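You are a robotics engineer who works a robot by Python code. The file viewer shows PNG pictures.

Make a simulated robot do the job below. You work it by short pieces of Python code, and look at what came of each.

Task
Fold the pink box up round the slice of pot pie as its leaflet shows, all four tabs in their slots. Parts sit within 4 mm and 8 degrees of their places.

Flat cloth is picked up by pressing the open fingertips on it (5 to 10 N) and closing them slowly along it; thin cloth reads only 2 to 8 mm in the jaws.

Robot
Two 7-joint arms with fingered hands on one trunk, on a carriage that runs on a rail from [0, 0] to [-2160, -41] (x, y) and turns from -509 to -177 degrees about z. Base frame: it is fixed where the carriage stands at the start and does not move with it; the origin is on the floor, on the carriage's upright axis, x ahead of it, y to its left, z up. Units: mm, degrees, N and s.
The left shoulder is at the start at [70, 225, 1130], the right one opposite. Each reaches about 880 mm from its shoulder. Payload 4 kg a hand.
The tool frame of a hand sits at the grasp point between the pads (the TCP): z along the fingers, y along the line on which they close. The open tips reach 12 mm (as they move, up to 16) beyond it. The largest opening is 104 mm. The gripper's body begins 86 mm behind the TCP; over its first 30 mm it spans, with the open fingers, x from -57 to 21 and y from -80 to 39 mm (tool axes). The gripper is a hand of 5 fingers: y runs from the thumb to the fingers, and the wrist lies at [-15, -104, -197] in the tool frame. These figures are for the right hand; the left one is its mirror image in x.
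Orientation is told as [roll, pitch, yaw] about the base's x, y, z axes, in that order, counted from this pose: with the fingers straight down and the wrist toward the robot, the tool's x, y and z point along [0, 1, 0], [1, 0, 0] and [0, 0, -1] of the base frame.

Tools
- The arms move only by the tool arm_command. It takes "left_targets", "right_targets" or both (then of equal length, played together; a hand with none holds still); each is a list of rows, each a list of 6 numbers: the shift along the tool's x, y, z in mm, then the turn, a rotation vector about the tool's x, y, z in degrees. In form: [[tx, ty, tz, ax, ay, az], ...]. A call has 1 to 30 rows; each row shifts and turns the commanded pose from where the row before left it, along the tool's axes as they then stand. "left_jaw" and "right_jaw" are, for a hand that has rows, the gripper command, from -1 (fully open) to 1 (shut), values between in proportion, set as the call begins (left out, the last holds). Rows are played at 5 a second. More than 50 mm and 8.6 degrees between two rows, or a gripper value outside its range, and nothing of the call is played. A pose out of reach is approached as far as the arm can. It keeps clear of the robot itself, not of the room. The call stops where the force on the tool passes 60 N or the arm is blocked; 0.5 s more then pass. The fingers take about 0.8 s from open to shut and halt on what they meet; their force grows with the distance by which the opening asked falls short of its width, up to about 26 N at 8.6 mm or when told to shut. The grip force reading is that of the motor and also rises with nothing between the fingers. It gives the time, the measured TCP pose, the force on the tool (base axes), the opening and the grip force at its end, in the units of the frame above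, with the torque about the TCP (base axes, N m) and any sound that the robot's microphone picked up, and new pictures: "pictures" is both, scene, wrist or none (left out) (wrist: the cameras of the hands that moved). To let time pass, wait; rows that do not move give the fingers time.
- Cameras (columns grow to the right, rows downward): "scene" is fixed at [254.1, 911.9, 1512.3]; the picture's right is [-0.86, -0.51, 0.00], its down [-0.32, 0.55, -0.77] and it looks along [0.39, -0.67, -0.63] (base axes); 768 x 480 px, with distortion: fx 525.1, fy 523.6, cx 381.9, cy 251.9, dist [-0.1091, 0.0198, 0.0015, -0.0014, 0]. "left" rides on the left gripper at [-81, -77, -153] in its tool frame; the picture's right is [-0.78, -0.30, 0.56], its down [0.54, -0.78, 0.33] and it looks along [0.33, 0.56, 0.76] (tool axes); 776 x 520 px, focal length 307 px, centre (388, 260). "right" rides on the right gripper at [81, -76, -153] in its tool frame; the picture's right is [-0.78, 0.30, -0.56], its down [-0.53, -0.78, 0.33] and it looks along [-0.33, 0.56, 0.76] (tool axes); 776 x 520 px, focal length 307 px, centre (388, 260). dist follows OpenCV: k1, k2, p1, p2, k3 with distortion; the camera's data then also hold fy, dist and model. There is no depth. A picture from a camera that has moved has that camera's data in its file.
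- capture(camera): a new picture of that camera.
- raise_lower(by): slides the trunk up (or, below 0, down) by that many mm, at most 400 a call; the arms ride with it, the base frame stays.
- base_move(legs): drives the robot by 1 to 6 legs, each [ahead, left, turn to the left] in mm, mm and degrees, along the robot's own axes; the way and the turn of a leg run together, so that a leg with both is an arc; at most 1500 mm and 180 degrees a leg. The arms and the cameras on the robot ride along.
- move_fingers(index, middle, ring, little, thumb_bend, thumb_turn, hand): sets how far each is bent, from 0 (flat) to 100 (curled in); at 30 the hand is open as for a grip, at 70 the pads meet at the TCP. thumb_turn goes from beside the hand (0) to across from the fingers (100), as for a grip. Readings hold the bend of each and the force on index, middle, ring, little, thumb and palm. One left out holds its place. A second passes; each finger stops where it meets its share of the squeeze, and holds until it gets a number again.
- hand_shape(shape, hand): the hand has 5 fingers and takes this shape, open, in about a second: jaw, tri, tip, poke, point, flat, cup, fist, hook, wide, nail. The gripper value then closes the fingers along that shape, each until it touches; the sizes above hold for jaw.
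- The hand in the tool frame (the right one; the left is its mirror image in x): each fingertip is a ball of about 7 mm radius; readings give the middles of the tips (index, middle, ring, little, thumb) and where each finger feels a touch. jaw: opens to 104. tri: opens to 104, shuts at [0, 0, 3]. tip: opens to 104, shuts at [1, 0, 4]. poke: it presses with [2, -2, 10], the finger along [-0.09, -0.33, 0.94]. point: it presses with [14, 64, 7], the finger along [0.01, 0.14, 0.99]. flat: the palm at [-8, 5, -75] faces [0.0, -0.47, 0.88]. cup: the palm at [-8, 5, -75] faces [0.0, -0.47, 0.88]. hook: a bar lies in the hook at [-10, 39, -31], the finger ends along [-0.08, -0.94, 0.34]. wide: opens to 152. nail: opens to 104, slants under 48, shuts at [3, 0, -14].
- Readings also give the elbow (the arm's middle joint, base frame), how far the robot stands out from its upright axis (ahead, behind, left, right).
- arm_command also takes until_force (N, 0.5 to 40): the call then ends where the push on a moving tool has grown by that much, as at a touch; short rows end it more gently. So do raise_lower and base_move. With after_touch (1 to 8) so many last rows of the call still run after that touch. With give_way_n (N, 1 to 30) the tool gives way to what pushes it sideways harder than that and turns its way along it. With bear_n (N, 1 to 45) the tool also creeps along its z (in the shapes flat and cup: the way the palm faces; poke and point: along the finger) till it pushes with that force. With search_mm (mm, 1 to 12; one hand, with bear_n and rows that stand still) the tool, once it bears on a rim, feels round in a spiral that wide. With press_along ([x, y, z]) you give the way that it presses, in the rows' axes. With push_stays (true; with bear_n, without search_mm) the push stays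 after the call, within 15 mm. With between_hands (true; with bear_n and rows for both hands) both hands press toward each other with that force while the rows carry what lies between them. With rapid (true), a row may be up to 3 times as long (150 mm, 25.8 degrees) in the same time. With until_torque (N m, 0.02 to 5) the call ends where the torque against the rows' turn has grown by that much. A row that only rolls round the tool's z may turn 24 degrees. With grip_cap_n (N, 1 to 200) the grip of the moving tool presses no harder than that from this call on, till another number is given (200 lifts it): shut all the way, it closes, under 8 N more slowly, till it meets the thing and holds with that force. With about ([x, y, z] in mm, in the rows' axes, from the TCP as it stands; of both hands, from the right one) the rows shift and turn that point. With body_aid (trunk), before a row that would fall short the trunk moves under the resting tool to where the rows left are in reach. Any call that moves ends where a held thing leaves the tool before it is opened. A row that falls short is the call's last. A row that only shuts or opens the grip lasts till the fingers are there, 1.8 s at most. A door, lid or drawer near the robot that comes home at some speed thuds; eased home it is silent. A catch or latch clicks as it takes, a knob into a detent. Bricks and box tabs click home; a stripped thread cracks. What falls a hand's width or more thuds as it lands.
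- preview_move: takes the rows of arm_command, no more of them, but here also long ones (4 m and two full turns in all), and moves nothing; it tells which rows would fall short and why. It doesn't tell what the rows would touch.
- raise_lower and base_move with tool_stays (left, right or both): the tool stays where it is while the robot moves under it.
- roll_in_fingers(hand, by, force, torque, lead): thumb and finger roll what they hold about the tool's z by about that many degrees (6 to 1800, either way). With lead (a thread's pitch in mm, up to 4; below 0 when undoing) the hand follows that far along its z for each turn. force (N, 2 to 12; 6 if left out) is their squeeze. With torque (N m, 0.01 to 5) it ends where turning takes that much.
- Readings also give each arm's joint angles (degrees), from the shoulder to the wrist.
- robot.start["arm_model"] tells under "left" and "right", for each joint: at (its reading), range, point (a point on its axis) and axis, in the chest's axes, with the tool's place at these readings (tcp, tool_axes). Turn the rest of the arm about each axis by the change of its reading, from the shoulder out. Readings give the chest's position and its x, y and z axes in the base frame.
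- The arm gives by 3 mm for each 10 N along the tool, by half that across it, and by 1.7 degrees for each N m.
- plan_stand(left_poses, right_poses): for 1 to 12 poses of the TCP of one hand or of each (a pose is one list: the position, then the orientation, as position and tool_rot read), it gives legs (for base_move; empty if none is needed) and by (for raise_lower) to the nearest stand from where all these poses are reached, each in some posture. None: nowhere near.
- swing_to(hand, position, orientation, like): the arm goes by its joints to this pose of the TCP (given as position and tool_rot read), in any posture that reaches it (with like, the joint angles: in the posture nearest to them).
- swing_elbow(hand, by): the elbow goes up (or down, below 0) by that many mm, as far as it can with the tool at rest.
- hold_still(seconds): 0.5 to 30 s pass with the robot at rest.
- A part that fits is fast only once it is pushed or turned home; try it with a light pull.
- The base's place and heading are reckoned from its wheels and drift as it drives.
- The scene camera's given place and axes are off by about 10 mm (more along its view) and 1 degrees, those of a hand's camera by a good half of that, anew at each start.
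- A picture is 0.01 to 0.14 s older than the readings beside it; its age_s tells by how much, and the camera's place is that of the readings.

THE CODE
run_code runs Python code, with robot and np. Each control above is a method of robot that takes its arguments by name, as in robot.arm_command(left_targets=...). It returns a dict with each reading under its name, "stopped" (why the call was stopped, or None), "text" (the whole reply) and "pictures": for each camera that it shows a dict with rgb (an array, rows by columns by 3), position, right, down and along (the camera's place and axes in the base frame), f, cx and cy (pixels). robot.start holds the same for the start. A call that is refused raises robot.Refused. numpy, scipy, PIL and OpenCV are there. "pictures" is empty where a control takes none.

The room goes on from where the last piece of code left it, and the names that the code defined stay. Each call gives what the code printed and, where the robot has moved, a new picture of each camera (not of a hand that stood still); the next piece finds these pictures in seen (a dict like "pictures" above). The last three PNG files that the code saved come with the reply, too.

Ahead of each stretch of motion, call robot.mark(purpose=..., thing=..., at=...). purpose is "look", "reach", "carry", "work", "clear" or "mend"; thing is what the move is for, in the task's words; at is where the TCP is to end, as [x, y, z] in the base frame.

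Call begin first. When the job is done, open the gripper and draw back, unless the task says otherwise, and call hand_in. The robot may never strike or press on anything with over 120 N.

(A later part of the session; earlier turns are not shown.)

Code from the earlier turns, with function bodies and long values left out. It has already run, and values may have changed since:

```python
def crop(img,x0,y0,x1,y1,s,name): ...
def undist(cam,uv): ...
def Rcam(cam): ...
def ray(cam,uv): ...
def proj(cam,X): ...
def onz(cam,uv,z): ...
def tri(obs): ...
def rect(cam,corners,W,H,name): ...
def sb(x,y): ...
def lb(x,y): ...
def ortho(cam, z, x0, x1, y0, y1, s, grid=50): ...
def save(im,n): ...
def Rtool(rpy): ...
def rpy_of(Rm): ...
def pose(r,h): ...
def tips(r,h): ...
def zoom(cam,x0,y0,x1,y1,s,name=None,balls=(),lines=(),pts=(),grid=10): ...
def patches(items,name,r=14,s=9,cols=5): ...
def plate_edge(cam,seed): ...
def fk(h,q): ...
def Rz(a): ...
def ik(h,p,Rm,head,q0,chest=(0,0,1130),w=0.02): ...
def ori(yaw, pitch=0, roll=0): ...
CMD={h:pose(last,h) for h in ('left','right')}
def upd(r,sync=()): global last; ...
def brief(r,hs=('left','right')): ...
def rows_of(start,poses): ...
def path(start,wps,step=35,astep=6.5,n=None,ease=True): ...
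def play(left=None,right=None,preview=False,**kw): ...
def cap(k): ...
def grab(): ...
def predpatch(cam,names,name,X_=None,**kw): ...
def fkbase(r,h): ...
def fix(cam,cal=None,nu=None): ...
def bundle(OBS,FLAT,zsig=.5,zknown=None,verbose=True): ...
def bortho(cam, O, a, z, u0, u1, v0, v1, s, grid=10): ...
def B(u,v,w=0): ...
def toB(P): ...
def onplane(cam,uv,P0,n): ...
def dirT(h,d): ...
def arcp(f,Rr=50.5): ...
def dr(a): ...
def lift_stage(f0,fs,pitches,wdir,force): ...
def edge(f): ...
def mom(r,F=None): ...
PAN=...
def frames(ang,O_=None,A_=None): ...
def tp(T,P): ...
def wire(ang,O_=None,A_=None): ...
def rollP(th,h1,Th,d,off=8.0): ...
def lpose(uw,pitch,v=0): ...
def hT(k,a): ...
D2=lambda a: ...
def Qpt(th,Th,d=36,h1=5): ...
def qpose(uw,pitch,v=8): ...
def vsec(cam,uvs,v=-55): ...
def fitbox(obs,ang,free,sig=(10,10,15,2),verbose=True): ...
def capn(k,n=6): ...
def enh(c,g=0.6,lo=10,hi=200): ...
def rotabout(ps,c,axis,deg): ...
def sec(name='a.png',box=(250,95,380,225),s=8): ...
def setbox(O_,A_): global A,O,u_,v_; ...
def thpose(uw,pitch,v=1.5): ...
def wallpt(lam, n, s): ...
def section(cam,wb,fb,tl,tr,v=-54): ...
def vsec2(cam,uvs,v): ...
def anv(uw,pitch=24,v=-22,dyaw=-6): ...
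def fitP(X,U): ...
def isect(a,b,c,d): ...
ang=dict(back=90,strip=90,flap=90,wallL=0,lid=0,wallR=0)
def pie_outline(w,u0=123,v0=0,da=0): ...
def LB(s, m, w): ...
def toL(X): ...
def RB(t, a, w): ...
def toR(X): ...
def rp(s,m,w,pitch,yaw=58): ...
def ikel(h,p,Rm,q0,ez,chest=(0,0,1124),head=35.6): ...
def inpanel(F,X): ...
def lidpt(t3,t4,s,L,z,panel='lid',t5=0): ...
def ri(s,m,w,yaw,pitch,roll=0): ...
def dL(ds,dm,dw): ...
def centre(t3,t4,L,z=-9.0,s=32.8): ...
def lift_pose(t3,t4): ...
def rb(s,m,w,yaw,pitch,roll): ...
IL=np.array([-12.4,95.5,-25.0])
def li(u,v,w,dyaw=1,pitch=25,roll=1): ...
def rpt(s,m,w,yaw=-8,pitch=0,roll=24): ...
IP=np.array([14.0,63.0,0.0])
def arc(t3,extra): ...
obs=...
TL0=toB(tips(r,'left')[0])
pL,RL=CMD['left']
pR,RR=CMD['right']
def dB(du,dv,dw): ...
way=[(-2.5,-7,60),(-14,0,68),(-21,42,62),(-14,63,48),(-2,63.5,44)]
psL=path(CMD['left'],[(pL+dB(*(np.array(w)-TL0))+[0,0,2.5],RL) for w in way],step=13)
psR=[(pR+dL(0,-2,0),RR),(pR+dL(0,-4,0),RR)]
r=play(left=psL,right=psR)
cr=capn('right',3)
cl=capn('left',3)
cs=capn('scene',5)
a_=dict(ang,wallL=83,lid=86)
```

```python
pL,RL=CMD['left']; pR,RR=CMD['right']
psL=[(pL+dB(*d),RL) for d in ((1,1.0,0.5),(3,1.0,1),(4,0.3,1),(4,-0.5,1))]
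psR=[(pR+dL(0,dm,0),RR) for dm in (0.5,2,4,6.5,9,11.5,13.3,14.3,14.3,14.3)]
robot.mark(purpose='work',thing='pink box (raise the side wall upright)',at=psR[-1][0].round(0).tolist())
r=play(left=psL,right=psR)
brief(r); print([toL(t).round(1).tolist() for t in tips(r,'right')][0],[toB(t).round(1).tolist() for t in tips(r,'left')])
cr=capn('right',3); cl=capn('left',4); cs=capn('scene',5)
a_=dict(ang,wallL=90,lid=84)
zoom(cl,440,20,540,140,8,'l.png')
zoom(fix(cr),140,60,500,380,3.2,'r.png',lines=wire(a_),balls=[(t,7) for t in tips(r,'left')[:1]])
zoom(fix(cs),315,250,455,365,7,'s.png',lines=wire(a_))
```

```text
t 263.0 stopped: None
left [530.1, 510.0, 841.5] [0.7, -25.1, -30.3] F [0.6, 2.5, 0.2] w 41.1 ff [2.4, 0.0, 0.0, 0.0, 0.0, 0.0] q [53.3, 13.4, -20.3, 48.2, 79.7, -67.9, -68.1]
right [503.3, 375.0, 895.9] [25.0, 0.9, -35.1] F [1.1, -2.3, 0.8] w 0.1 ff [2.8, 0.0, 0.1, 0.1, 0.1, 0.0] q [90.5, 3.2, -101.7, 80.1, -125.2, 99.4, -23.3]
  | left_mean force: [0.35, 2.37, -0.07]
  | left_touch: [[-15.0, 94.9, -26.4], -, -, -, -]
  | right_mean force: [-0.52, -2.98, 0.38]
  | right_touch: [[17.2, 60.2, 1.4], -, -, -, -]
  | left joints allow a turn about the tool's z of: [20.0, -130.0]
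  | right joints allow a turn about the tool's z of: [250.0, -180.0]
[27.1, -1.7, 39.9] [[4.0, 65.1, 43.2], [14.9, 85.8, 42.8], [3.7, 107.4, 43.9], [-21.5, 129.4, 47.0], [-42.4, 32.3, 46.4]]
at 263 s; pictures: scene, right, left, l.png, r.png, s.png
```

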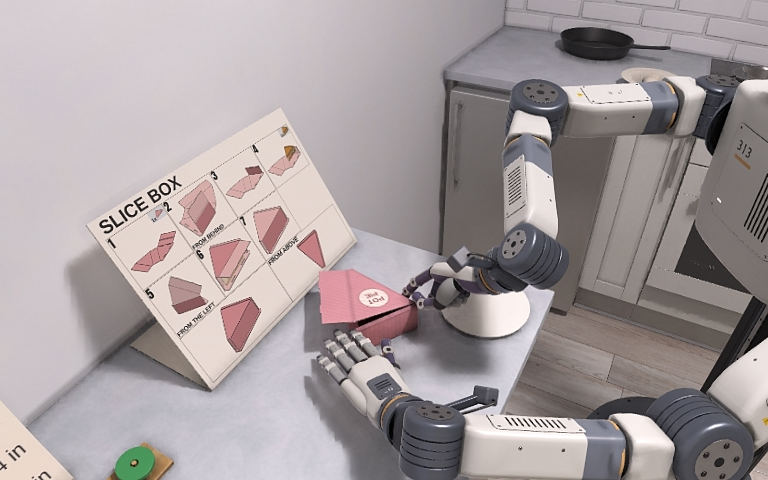

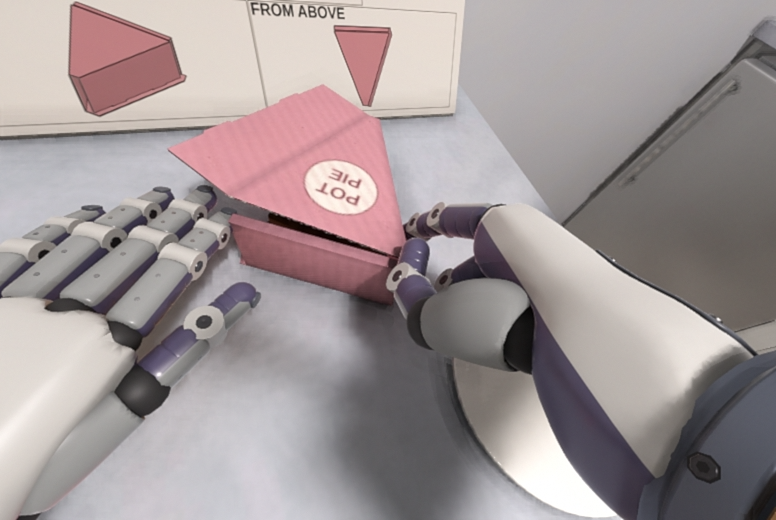

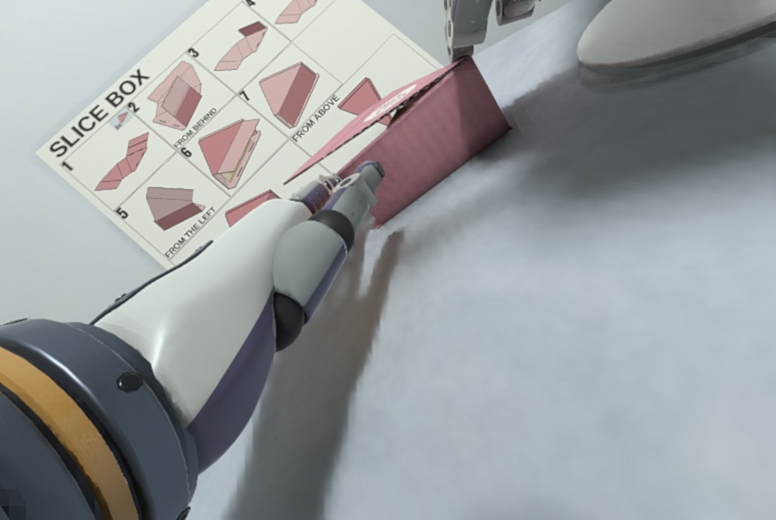

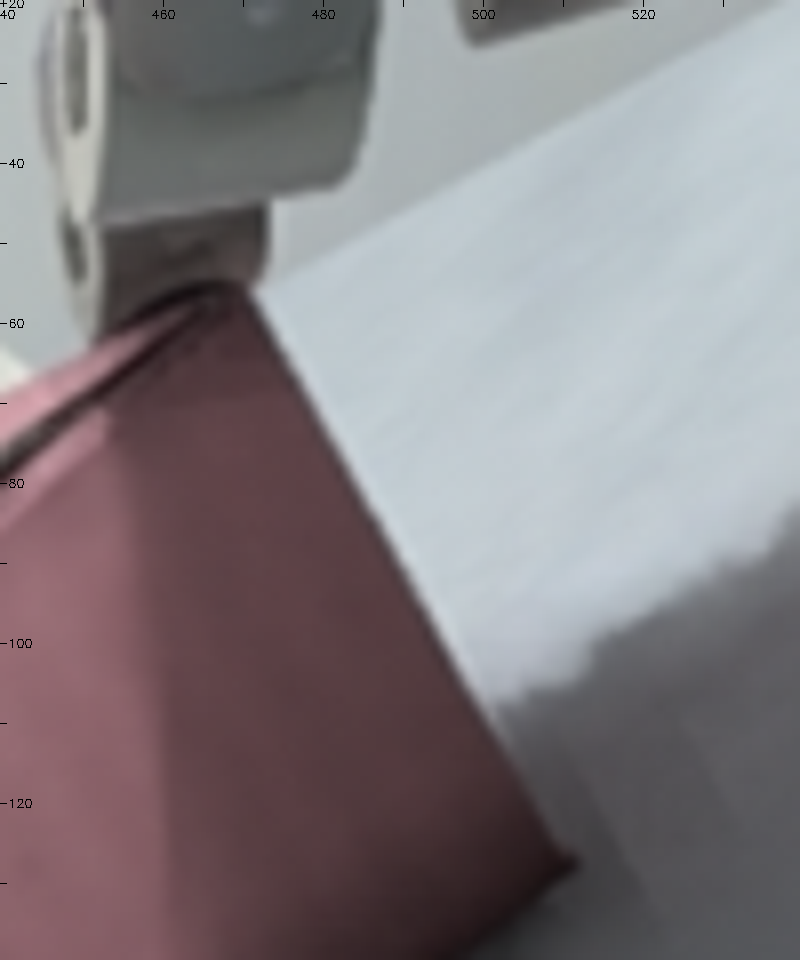

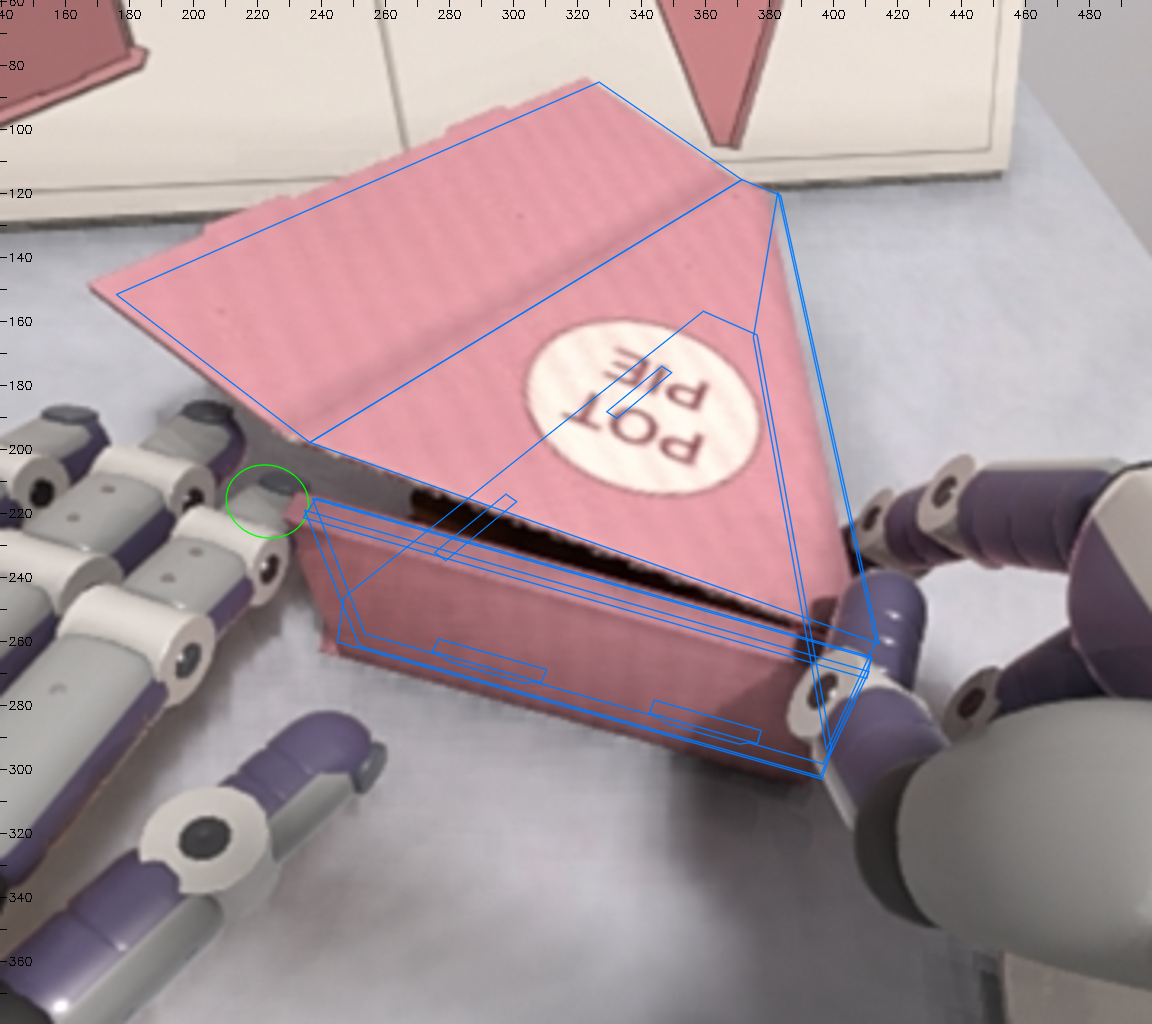

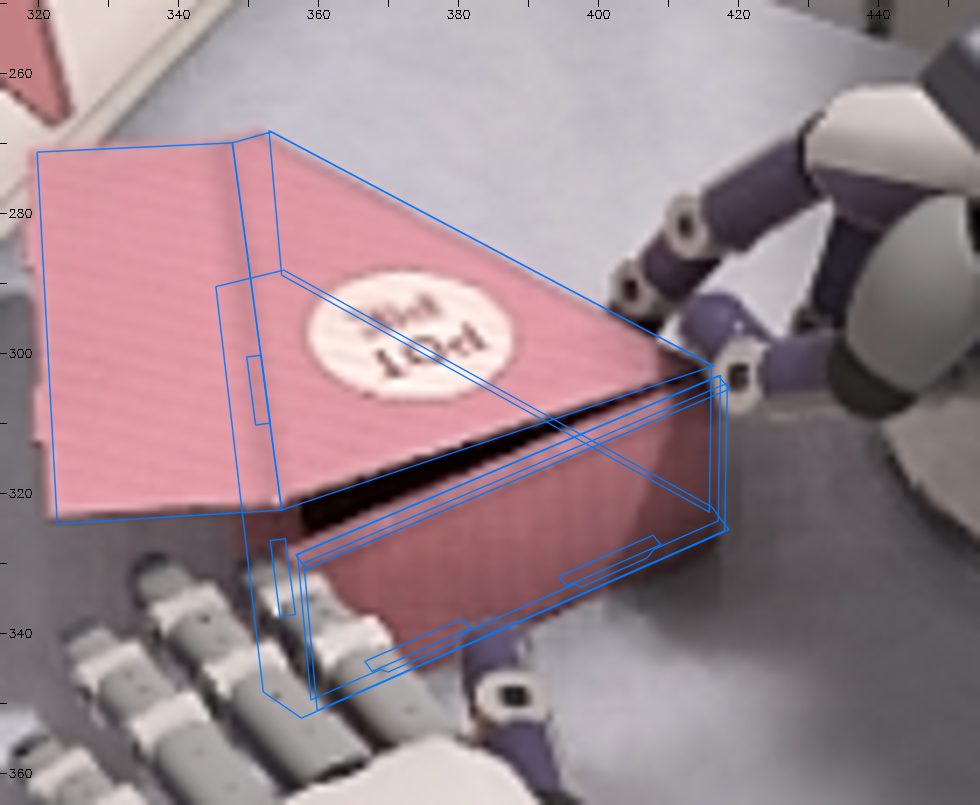

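```python
obs=[(cr,(167.3,149),'wallR',(147.3,-205.5,-1.8)),(cr,(323,84),'wallR',(207,-80.5,-1.8)),(cr,(378.5,119),'wallL',(156,-52.5,-1.8)),(cr,(232,196),'lid',(103,-184,-1.8)),
 (cr,(228.5,220),'back',(-50.5,53.5,-1.8)),(cr,(391,304),'floor',(-1.5,-54.5,-1.5)),(cr,(239.5,263),'floor',(-1,59.5,-1)),
 (cl,(512,127.5),'floor',(-1.0,-55.8,-1)),(cl,(470,55.5),'back',(-50.5,-53.5,-1.8)),(cl,(283.5,183),'wallR',(147.3,-205.5,-1)),
 (cs,(321.5,323.5),'wallR',(147.3,-205.5,-1.8)),(cs,(318.3,271),'wallR',(207,-80.5,-1.8)),(cs,(353.5,322),'lid',(103,-184,-1.8)),(cs,(352,268),'wallL',(156,-52.5,-1.8))]
a_,O_,A_=fitbox(obs,dict(ang,wallL=90,lid=84),['wallL','lid','wallR','back'],sig=(4,4,0.5,1.5))
F_=frames(a_,O_,A_)
def onpanel(cam,uv,F,z=-1.8):
    d=ray(fix(cam),uv)[0]; o=fix(cam)['position']; Fi=np.linalg.inv(F); o2=(Fi@np.r_[o,1])[:3]; d2=Fi[:3,:3]@d
    return o2+d2*(z-o2[2])/d2[2]
c0=np.array([103,-184.]); e5=np.array([60,124.5]); e5/=np.linalg.norm(e5); n5=np.array([e5[1],-e5[0]])
for nm,uv in (('corner',(167.3,149)),('tab1a',(203,131)),('tab1b',(229,120.5)),('tab2a',(279,100)),('tab2b',(298,92.5)),('corner2',(323,84))):
    q=onpanel(cr,uv,F_['wallR'])[:2]-c0; print(nm,(q@e5).round(1),(q@n5).round(1))
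for s in ((29.5,48),(52.5,39),(89.5,24.5),(112.5,15.8)): print('slot',toR(B(*s,0)).round(1))
zoom(cr,160,70,340,210,6,'r.png')
zoom(cl,330,130,430,240,8,'l.png')
```

```text
{'back': 91.6, 'strip': 90.0, 'flap': 90.0, 'wallL': 88.3, 'lid': 85.1, 'wallR': -0.5} [556.1 412.2 860.8] -29.71 res [[0.8, -1.3], [-0.8, -2.3], [2.0, -1.2], [-1.2, -0.6], [0.7, 0.3], [-1.3, 1.0], [-0.8, 0.2], [1.3, -1.8], [0.2, 1.0], [2.4, 0.7], [0.3, 0.5], [-0.2, 0.2], [0.5, 0.1], [-0.1, 0.2]]
corner -1.2 48.6
tab1a 24.3 50.4
tab1b 43.8 49.9
tab2a 88.7 49.1
tab2b 108.6 48.4
corner2 136.4 46.2
slot [22.5  0.2  0. ]
slot [47.2  0.2  0. ]
slot [86.9  0.2  0. ]
slot [111.5   0.5   0. ]
at 263 s; pictures: r.png, l.png
```

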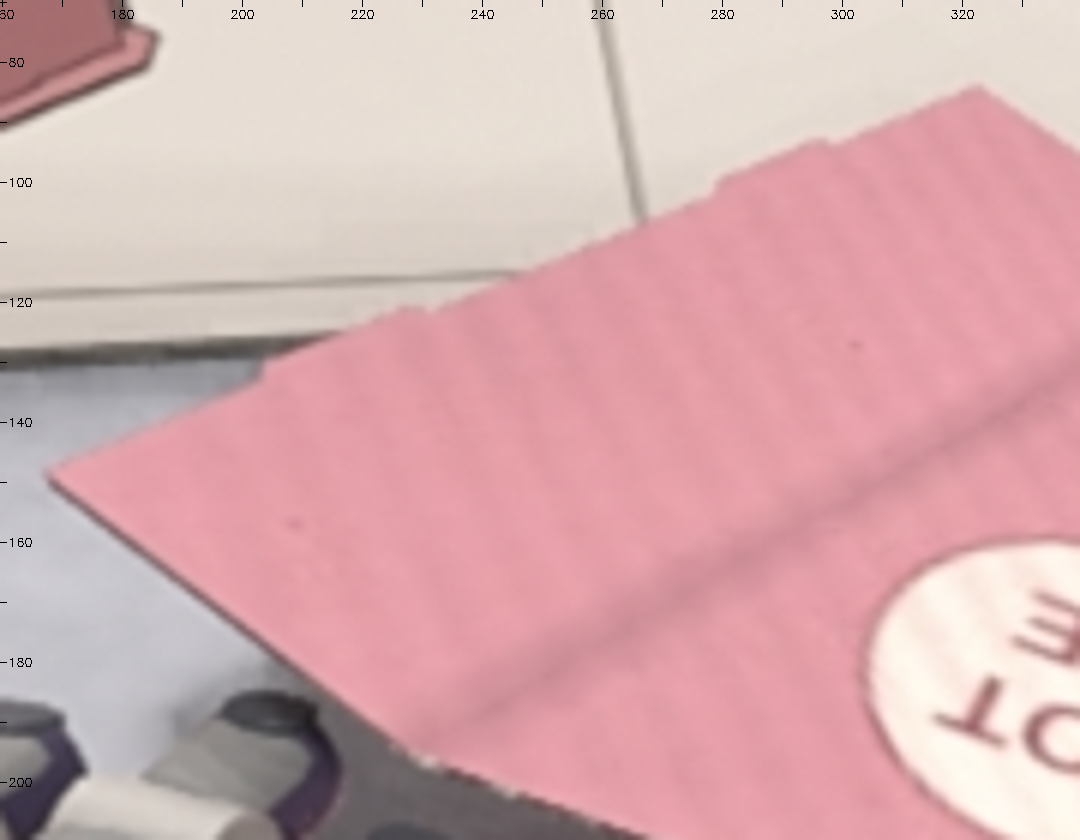

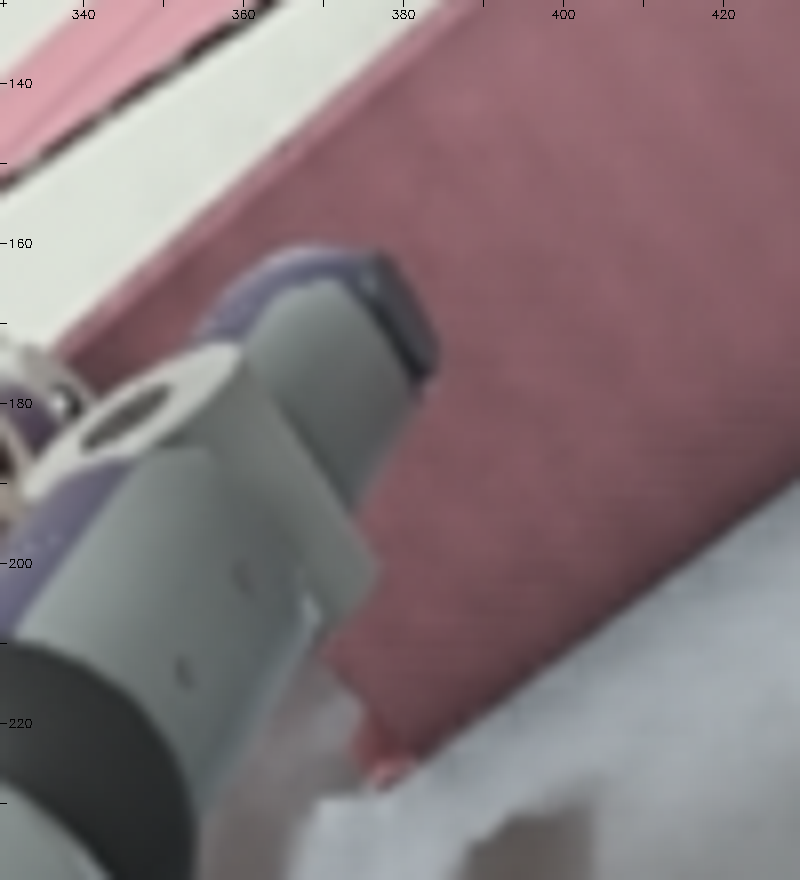

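```python
setbox(np.r_[O_[:2],860.8],A_)
pR,RR=CMD['right']
psR=[(pR+dL(0,dm,0),RR) for dm in (0.9,1.6,1.6,1.6)]
r=play(right=psR)
brief(r); print([toL(t).round(1).tolist() for t in tips(r,'right')][0],[toB(t).round(1).tolist() for t in tips(r,'left')])
q=np.array(r['right_joint angles'])
for (u,v,w,yaw,pitch) in ((60,-40,120,10,5),(70,0,125,55,10),(70,10,70,55,12),(65,5,36,55,0),(65,0,25,55,-15),(65,0,25,50,-15)):
    Rm=ori(yaw,pitch); q,e,el=ik('right',B(u,v,w),Rm,35.6,q); print((u,v,w,yaw,pitch),round(float(e),1),q.round(0).astype(int).tolist(),el.round(0))
cr=capn('right',3); cl=capn('left',4); cs=capn('scene',5)
zoom(fix(cr),140,60,500,380,3.2,'r.png',lines=wire(dict(ang,wallL=90,lid=85)))
```

```text
t 264.2 stopped: None
left [530.1, 509.9, 841.5] [0.7, -25.1, -30.3] F [0.4, 1.8, 1.1] w 40.9 ff [2.3, 0.0, 0.0, 0.1, 0.0, 0.1] q [53.3, 13.4, -20.3, 48.2, 79.7, -67.9, -68.1]
right [503.8, 377.8, 895.5] [25.0, 0.9, -35.1] F [0.8, -2.2, 0.5] w 0.1 ff [2.3, 0.1, 0.1, 0.0, 0.0, 0.0] q [90.5, 2.9, -101.7, 79.6, -125.1, 99.3, -23.5]
  | left_mean force: [0.53, 2.53, -0.05]
  | left_touch: [[-14.9, 93.0, -27.1], -, -, -, -]
  | right_mean force: [-0.18, -2.42, 0.5]
  | right_touch: [[18.3, 59.4, 1.6], -, -, -, -]
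  | right joints allow a turn about the tool's z of: [250.0, -180.0]
[28.2, -3.0, 39.2] [[6.3, 61.6, 43.2], [17.4, 82.2, 42.8], [6.5, 103.9, 43.9], [-18.4, 126.2, 47.0], [-40.5, 29.3, 46.4]]
(60, -40, 120, 10, 5) 0.0 [102, 15, -102, 78, -119, 84, -88] [ 493.   -7. 1198.]
(70, 0, 125, 55, 10) 0.0 [98, 25, -98, 77, -113, 50, -135] [ 516.  -62. 1174.]
(70, 10, 70, 55, 12) 0.0 [93, 24, -100, 76, -121, 44, -130] [ 517.  -56. 1143.]
(65, 5, 36, 55, 0) 0.0 [91, 18, -98, 66, -107, 51, -144] [ 507.  -22. 1130.]
(65, 0, 25, 55, -15) 0.0 [89, 8, -94, 45, -95, 66, -161] [ 480.   32. 1122.]
(65, 0, 25, 50, -15) 0.0 [89, 8, -94, 46, -97, 66, -155] [ 480.   32. 1124.]
at 264 s; pictures: scene, r.png
```

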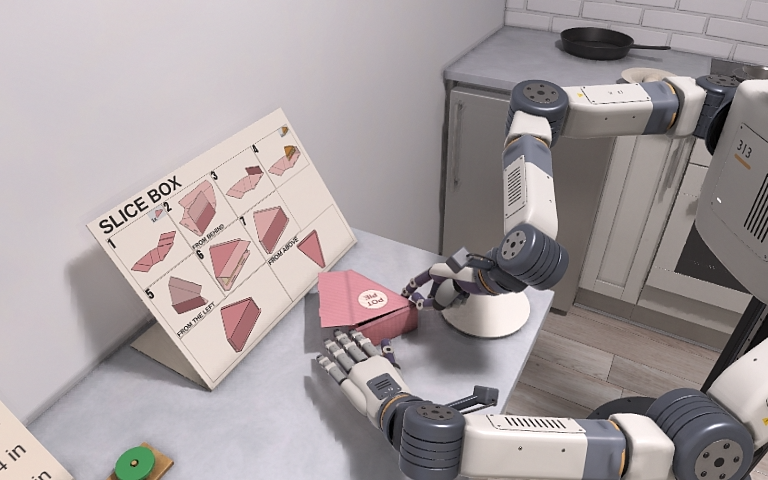

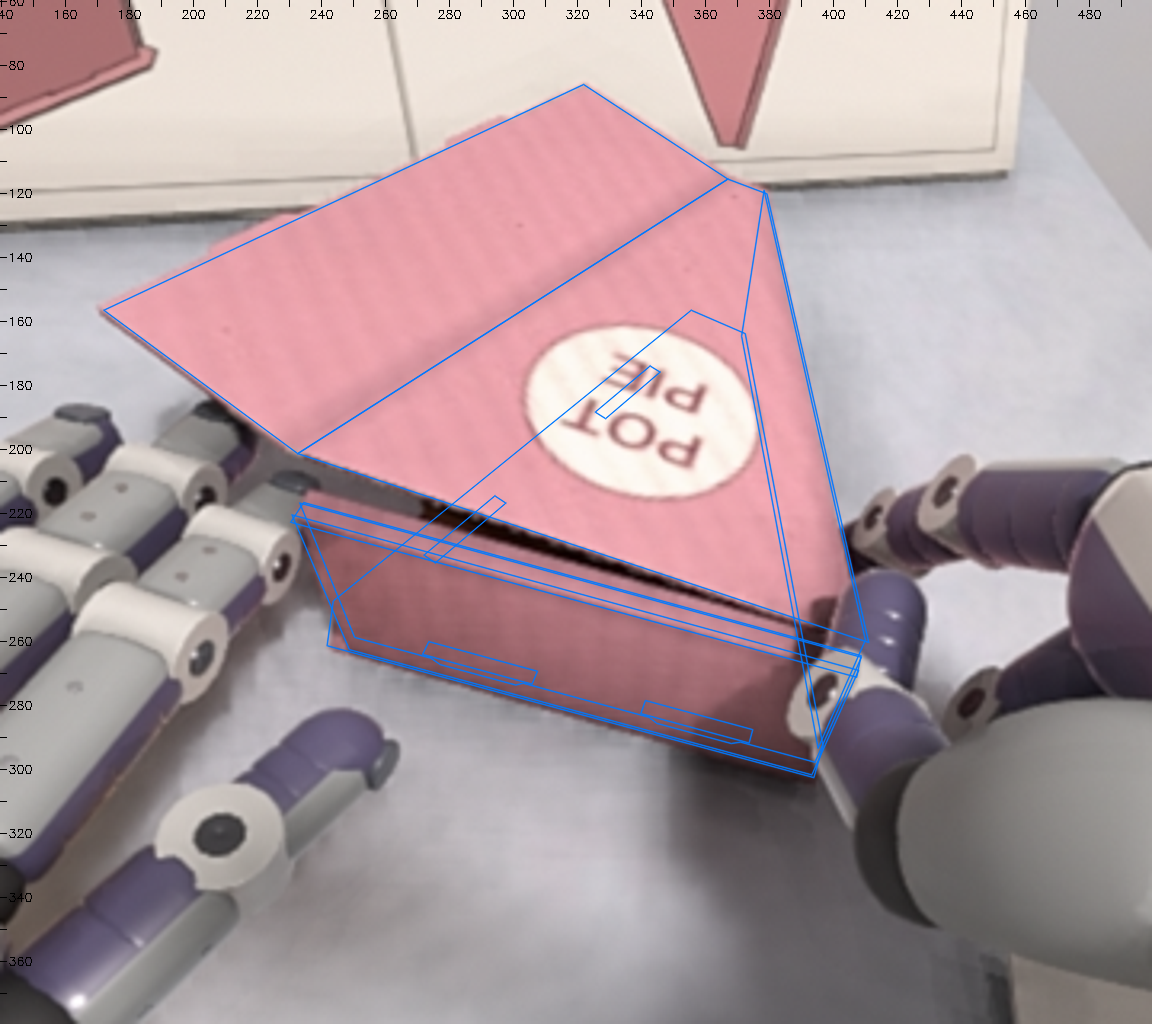

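```python
print(ang)
brief(r,('left','right'))
```

```text
{'back': 90, 'strip': 90, 'flap': 90, 'wallL': 0, 'lid': 0, 'wallR': 0}
t 264.2 stopped: None
left [530.1, 509.9, 841.5] [0.7, -25.1, -30.3] F [0.4, 1.8, 1.1] w 40.9 ff [2.3, 0.0, 0.0, 0.1, 0.0, 0.1] q [53.3, 13.4, -20.3, 48.2, 79.7, -67.9, -68.1]
right [503.8, 377.8, 895.5] [25.0, 0.9, -35.1] F [0.8, -2.2, 0.5] w 0.1 ff [2.3, 0.1, 0.1, 0.0, 0.0, 0.0] q [90.5, 2.9, -101.7, 79.6, -125.1, 99.3, -23.5]
  | left_mean force: [0.53, 2.53, -0.05]
  | left_touch: [[-14.9, 93.0, -27.1], -, -, -, -]
  | right_mean force: [-0.18, -2.42, 0.5]
  | right_touch: [[18.3, 59.4, 1.6], -, -, -, -]
  | right joints allow a turn about the tool's z of: [250.0, -180.0]
at 264 s; pictures: none, as the robot has not moved
```

```python
cs=capn('scene'); cl=capn('left'); cr=capn('right')
a1=dict(ang,wallL=90,lid=85,wallR=0)
c0=proj(fix(cs),B(60,0,30))[0]; print(c0)
x0,y0=int(c0[0])-110,int(c0[1])-100
zoom(fix(cs),x0,y0,x0+220,y0+170,5,'s.png',lines=wire(a1));
zoom(fix(cl),0,0,776,520,1.5,'l.png',lines=wire(a1),grid=50);
zoom(fix(cr),0,0,776,520,1.5,'r.png',lines=wire(a1),grid=50);
print(PAN)
```

```text
[370.05351898 304.29203815]
{'back': [(0, -55), (-49.5, -55), (-49.5, 55), (0, 55)], 'strip': [(-49.5, -55), (-54.5, -55), (-54.5, 55), (-49.5, 55)], 'flap': [(-54.5, -55), (-103.3, -55), (-103.3, -37), (-105.3, -35), (-105.3, -17), (-103.3, -15), (-103.3, 15), (-105.3, 17), (-105.3, 35), (-103.3, 37), (-103.3, 55), (-54.5, 55)], 'wallL': [(8.5, -56), (26.5, -102.1), (155.5, -51.6), (137.5, -5.5)], 'lid': [(26.5, -102.1), (103, -184), (163, -59.5), (155.5, -51.6)], 'wallR': [(103, -184), (147.3, -205.5), (207, -80.5), (163, -59.5)]}
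at 264 s; pictures: s.png, l.png, r.png
```

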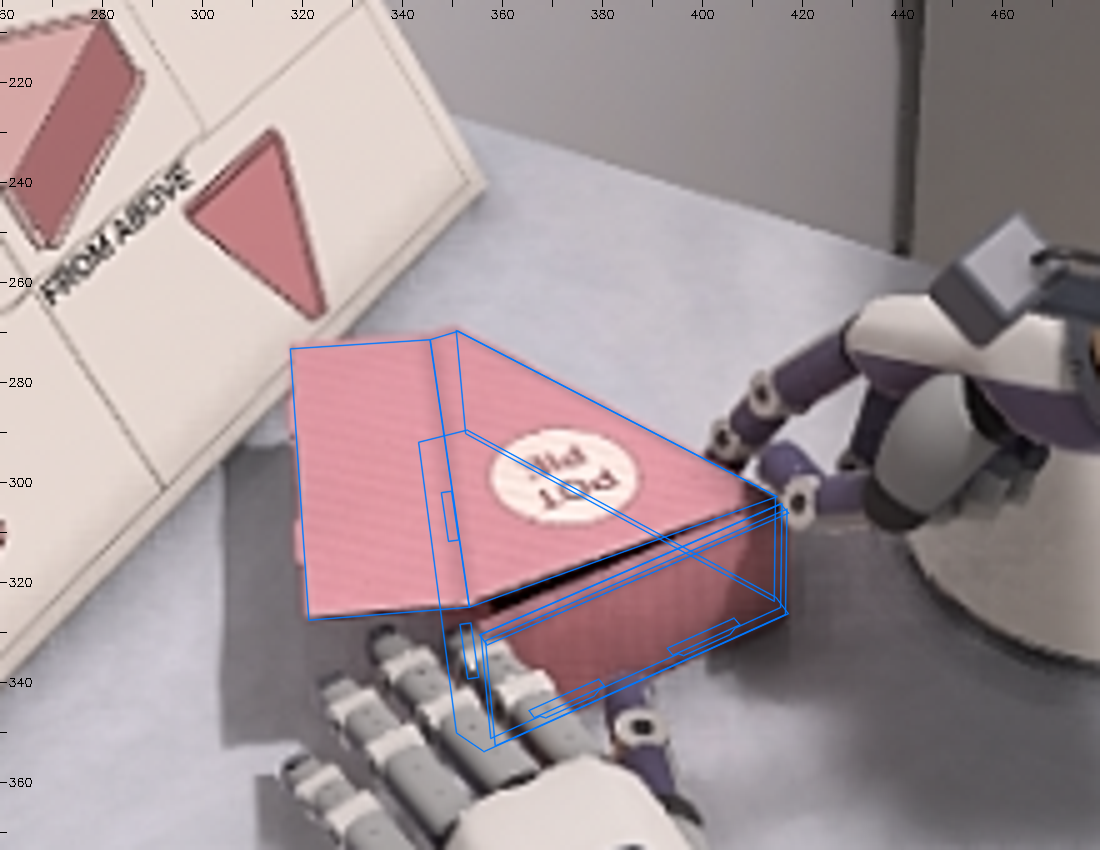

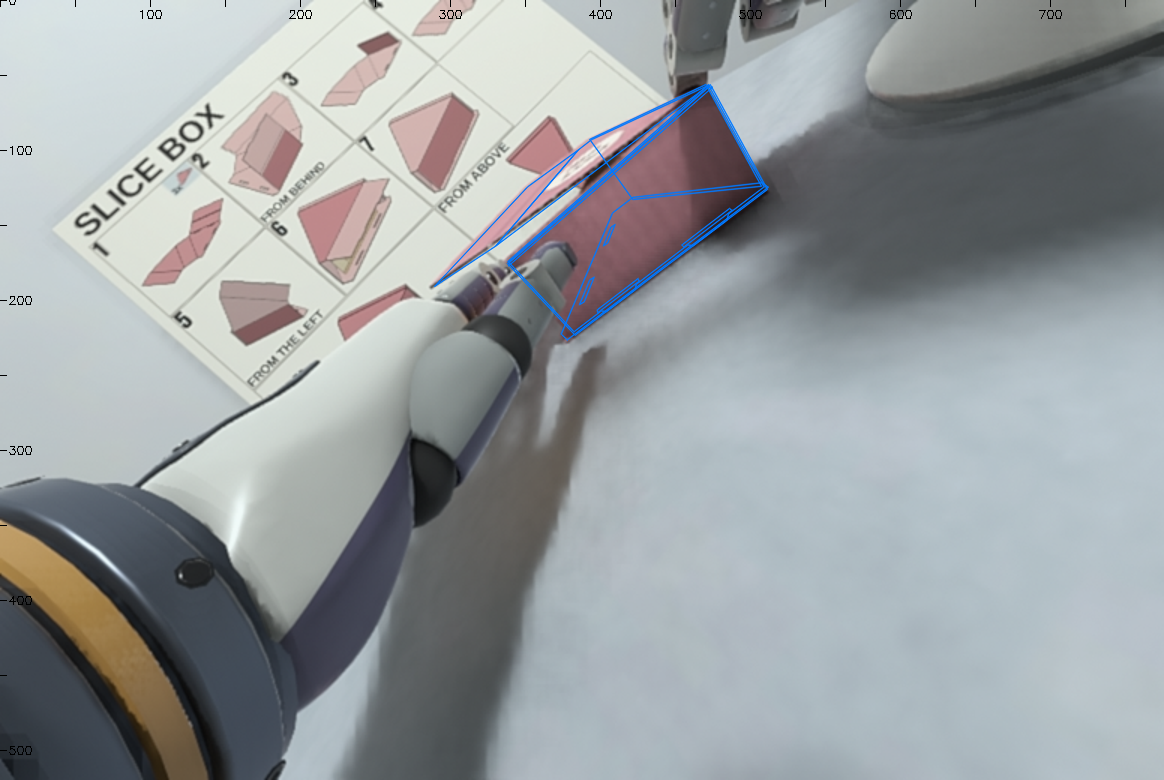

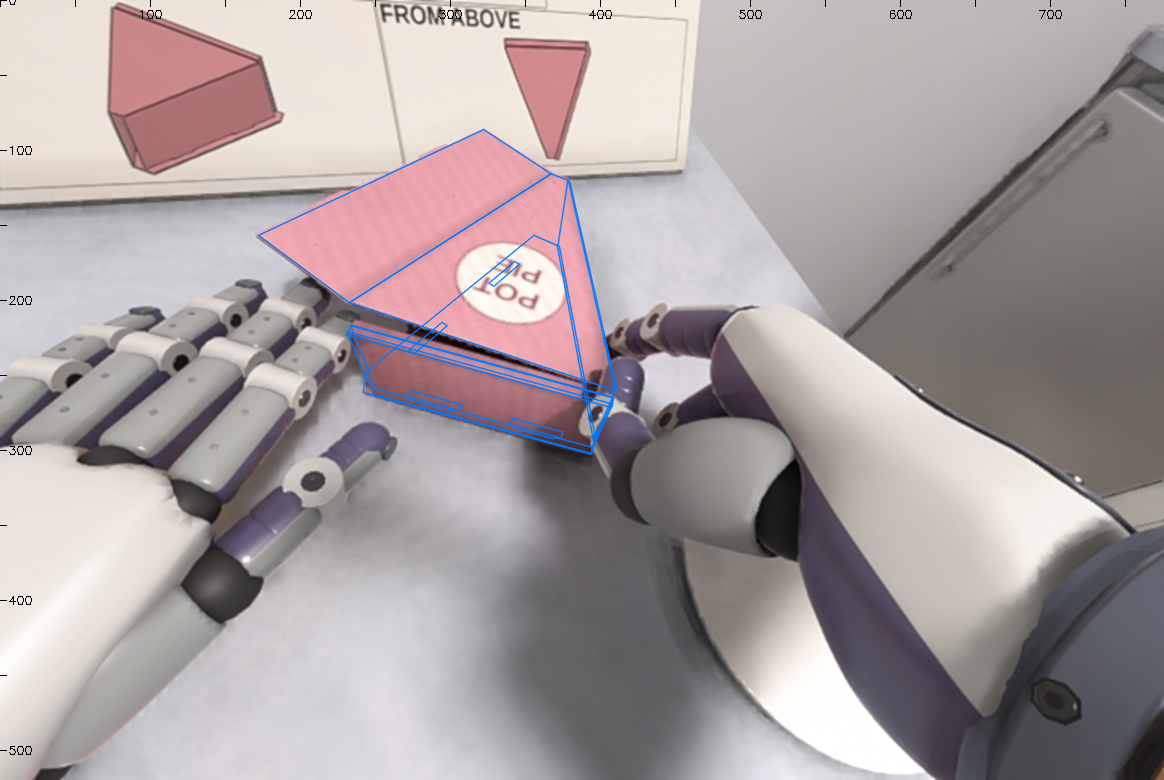

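```python
print(IL,IP)
IJ=np.array([6,59,3.])
def rj(X,yaw=52,pitch=12,roll=0,tipl=None):
    Rm=ori(yaw,pitch,roll); return (np.asarray(X)-Rm@(IJ if tipl is None else tipl),Rm)
def wallR_pt(t4,t5,t,a,z=0.,t3=90):
    # point on wall R: t along c5, a down the wall, z toward the OUTSIDE
    p0=np.array([103,-184.]); e=np.array([60,124.5]); e=e/np.linalg.norm(e); n=np.array([e[1],-e[0]])
    q=p0+t*e+a*n
    return (frames(dict(ang,wallL=t3,lid=t4,wallR=t5))['wallR']@np.r_[q,-z,1])[:3]
for t5 in (0,20,40,60,80,90):
    X=wallR_pt(72,t5,62,37,7.5); print(t5,toB(X).round(1), 'corners',toB(wallR_pt(72,t5,0,49.5)).round(1),toB(wallR_pt(72,t5,138,49.5)).round(1))
Lp=li(12,-5,57)
def parts(P,h):
    p,Rm=P; sx=1 if h=='right' else -1
    return {k:toB(p+Rm@(np.array(v)*[sx,1,1])).round(0) for k,v in dict(cam=(81,-76,-153),wrist=(-15,-104,-197),palm=(-8,5,-75),thumb=(0,-60,2)).items()}
print('left',parts(Lp,'left'))
for t5,pt in ((0,12),(45,8),(90,0)):
    P=rj(wallR_pt(72,t5,62,37,7.5),52,pt); print(t5,'right',parts(P,'right'))
print(np.array([toB(x) for x in tips(r,'left')]).round(1))
print(CMD['left'][0],CMD['right'][0], toB(CMD['left'][0]+CMD['left'][1]@IL), toL(CMD['right'][0]+CMD['right'][1]@IP))
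print(np.array([toL(x) for x in tips(r,'right')]).round(1))
```

```text
[-12.4  95.5 -25. ] [14. 63.  0.]
0 [82.6 61.8 82.2] corners [29.6 96.  90.9] [156.3  49.7  61.9]
20 [81.1 65.6 69.8] corners [26.4 97.9 74.1] [153.1  51.5  45.1]
40 [78.  65.1 57.1] corners [21.4 94.1 58.1] [148.1  47.8  29.1]
60 [73.7 60.4 45.7] corners [15.1 85.2 44.8] [141.8  38.9  15.8]
80 [68.7 52.2 37. ] corners [ 8.3 72.2 35.9] [135.   25.9   6.8]
90 [66.1 47.  33.9] corners [ 4.9 64.7 33.4] [131.6  18.3   4.3]
left {'cam': array([-196.,  -79.,   99.]), 'wrist': array([-242.,   15.,  129.]), 'palm': array([-92.,  13.,  64.]), 'thumb': array([-118.,    6.,  -33.])}
0 right {'cam': array([-15., -90., 207.]), 'wrist': array([  74., -140.,  244.]), 'palm': array([ 86.,  -9., 147.]), 'thumb': array([ 72., -54.,  58.])}
45 right {'cam': array([-20., -79., 190.]), 'wrist': array([  71., -126.,  229.]), 'palm': array([ 82.,  -1., 124.]), 'thumb': array([ 66., -53.,  39.])}
90 right {'cam': array([-28., -76., 190.]), 'wrist': array([  63., -117.,  234.]), 'palm': array([ 72.,  -8., 112.]), 'thumb': array([ 55., -72.,  35.])}
[[  6.3  61.6  43.2]
 [ 17.4  82.2  42.8]
 [  6.5 103.9  43.9]
 [-18.4 126.2  47. ]
 [-40.5  29.3  46.4]]
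[529.17131559 510.55284689 844.03969107] [502.02672843 376.85416711 895.58894643] [ 3.05510662 58.10370326 46.85109397] [26.1794495  -4.49338555 39.69315964]
[[ 28.2  -3.   39.2]
 [-54.9 -13.8  81.9]
 [-65.2 -25.8  82. ]
 [-70.1 -37.8  79.8]
 [ -3.8   4.2  65.8]]
at 264 s; pictures: none, as the robot has not moved
```

```python
def rp(X,yaw,pitch,roll):
    Rm=ori(yaw,pitch,roll); return (np.asarray(X)-Rm@IP,Rm)
Rw=[rp(LB(26,-17,42),-35,-1,25),rp(LB(32,-32,88),-22,1,19),rp(B(66,-15,130),18,7,7),rp(B(83,60,120),52,12,0)]
Rp=path(CMD['right'],Rw[:1],n=2,ease=False)+path(Rw[0],Rw[1:],n=17)
Lw=[li(5,64,47,-0.5,25,1),li(13.5,65,49,-0.5,25,1),li(14.5,63.5,65,0,25,1),li(13,30,65.5,0.5,25,1),li(12,-5,65,1,25,1)]
Lp=path(CMD['left'],Lw[:1],n=2,ease=False)+path(Lw[0],Lw[1:],n=17)
for p,Rm in Lp: print(toB(p+Rm@IL).round(1),end=' ')
print()
play(left=Lp,right=Rp,preview=True);
```

```text
[ 4.  61.1 46.9] [ 5. 64. 47.] [ 9.8 64.8 47.5] [13.4 65.1 48.8] [13.9 64.5 52.7] [14.1 64.2 60.1] [14.5 63.6 65. ] [14.8 60.9 65.2] [14.6 55.2 65.3] [14.1 47.7 65.4] [13.5 39.4 65.5] [13.1 31.8 65.5] [12.8 25.3 65.5] [12.6 19.2 65.5] [12.5 13.3 65.4] [12.3  7.9 65.3] [12.2  3.  65.2] [12.1 -1.3 65.1] [12. -5. 65.] 
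every row is in reach
left fingertips at the last pose, as now bent (base frame): [[568.0, 403.0, 922.0], [587.0, 416.0, 922.0], [588.0, 440.0, 923.0], [576.0, 471.0, 926.0], [511.0, 396.0, 926.0]]
right fingertips at the last pose, as now bent (base frame): [[659.0, 424.0, 980.0], [628.0, 346.0, 1021.0], [638.0, 333.0, 1026.0], [647.0, 325.0, 1030.0], [633.0, 397.0, 1000.0]]
at 264 s; pictures: scene
```

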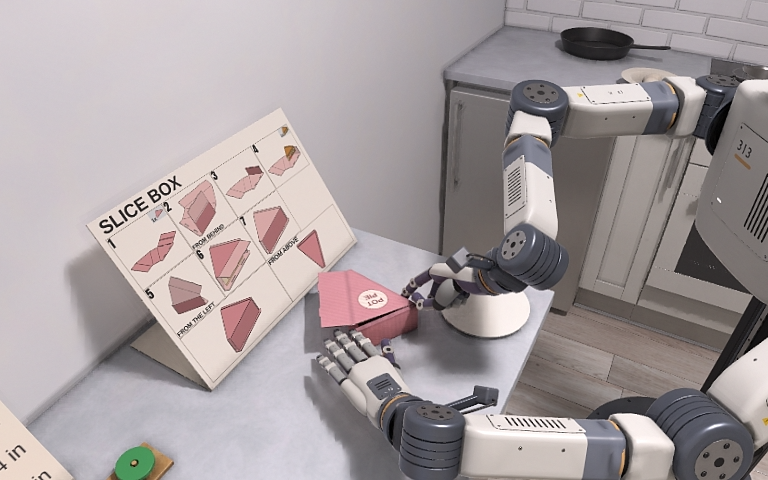

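```python
robot.mark(purpose='reach',thing="pink box's last side wall (left fingers under the lid)",at=Rp[-1][0].round(0).tolist())
r=play(left=Lp,right=Rp)
brief(r)
print(np.array([toB(x) for x in tips(r,'left')]).round(1))
r=upd(robot.hand_shape(shape='jaw',hand='right'))
brief(r,('right',)); print(r['right_fingertips'])
cs=capn('scene'); cl=capn('left'); cr=capn('right')
a1=dict(ang,wallL=90,lid=66,wallR=0)
zoom(fix(cs),x0,y0-30,x0+220,y0+160,5,'s.png',lines=wire(a1));
zoom(fix(cl),150,0,650,330,2.2,'l.png',lines=wire(a1),grid=20);
zoom(fix(cr),0,0,776,520,1.5,'r.png',lines=wire(a1),grid=50);
```

```text
t 268.5 stopped: None
left [504.6, 450.6, 860.9] [1.0, -24.6, -28.9] F [-0.9, 0.3, -0.6] w 40.1 ff [0.2, 0.0, 0.0, 0.0, 0.0, 0.0] q [43.3, 16.5, -22.2, 73.3, 73.4, -66.2, -50.3]
right [632.7, 368.1, 965.4] [0.0, -12.2, 52.2] F [0.1, 0.4, -0.3] w 96.2 ff [0.1, 0.1, 0.0, 0.0, 0.0, 0.1] q [99.7, 26.3, -104.8, 79.3, -117.3, 44.4, -126.8]
  | left joints allow a turn about the tool's z of: [70.0, -140.0]
  | right joints allow a turn about the tool's z of: [110.0, -20.0]
[[ 14.2  -3.8  62.3]
 [ 24.9  20.1  61.4]
 [ 13.4  41.5  62.8]
 [-12.   63.1  66.2]
 [-31.6 -34.3  65.3]]
t 269.4 stopped: None
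right [632.5, 368.0, 965.1] [0.1, -12.4, 52.1] F [0.4, 0.7, -0.6] w 96.8 ff [0.1, 0.1, 0.0, 0.0, 0.1, 0.0] q [99.7, 26.4, -104.8, 79.4, -117.4, 44.4, -126.6]
  | left_touch: [[-14.1, 94.3, -33.9], -, -, -, -]
[[6.7, 58.7, 3.0], [-10.9, 55.8, 4.8], [-27.1, 49.9, 1.7], [-41.7, 49.9, -15.9], [1.0, -57.1, 3.5]]
at 270 s; pictures: scene, right, left, s.png, l.png, r.png
```

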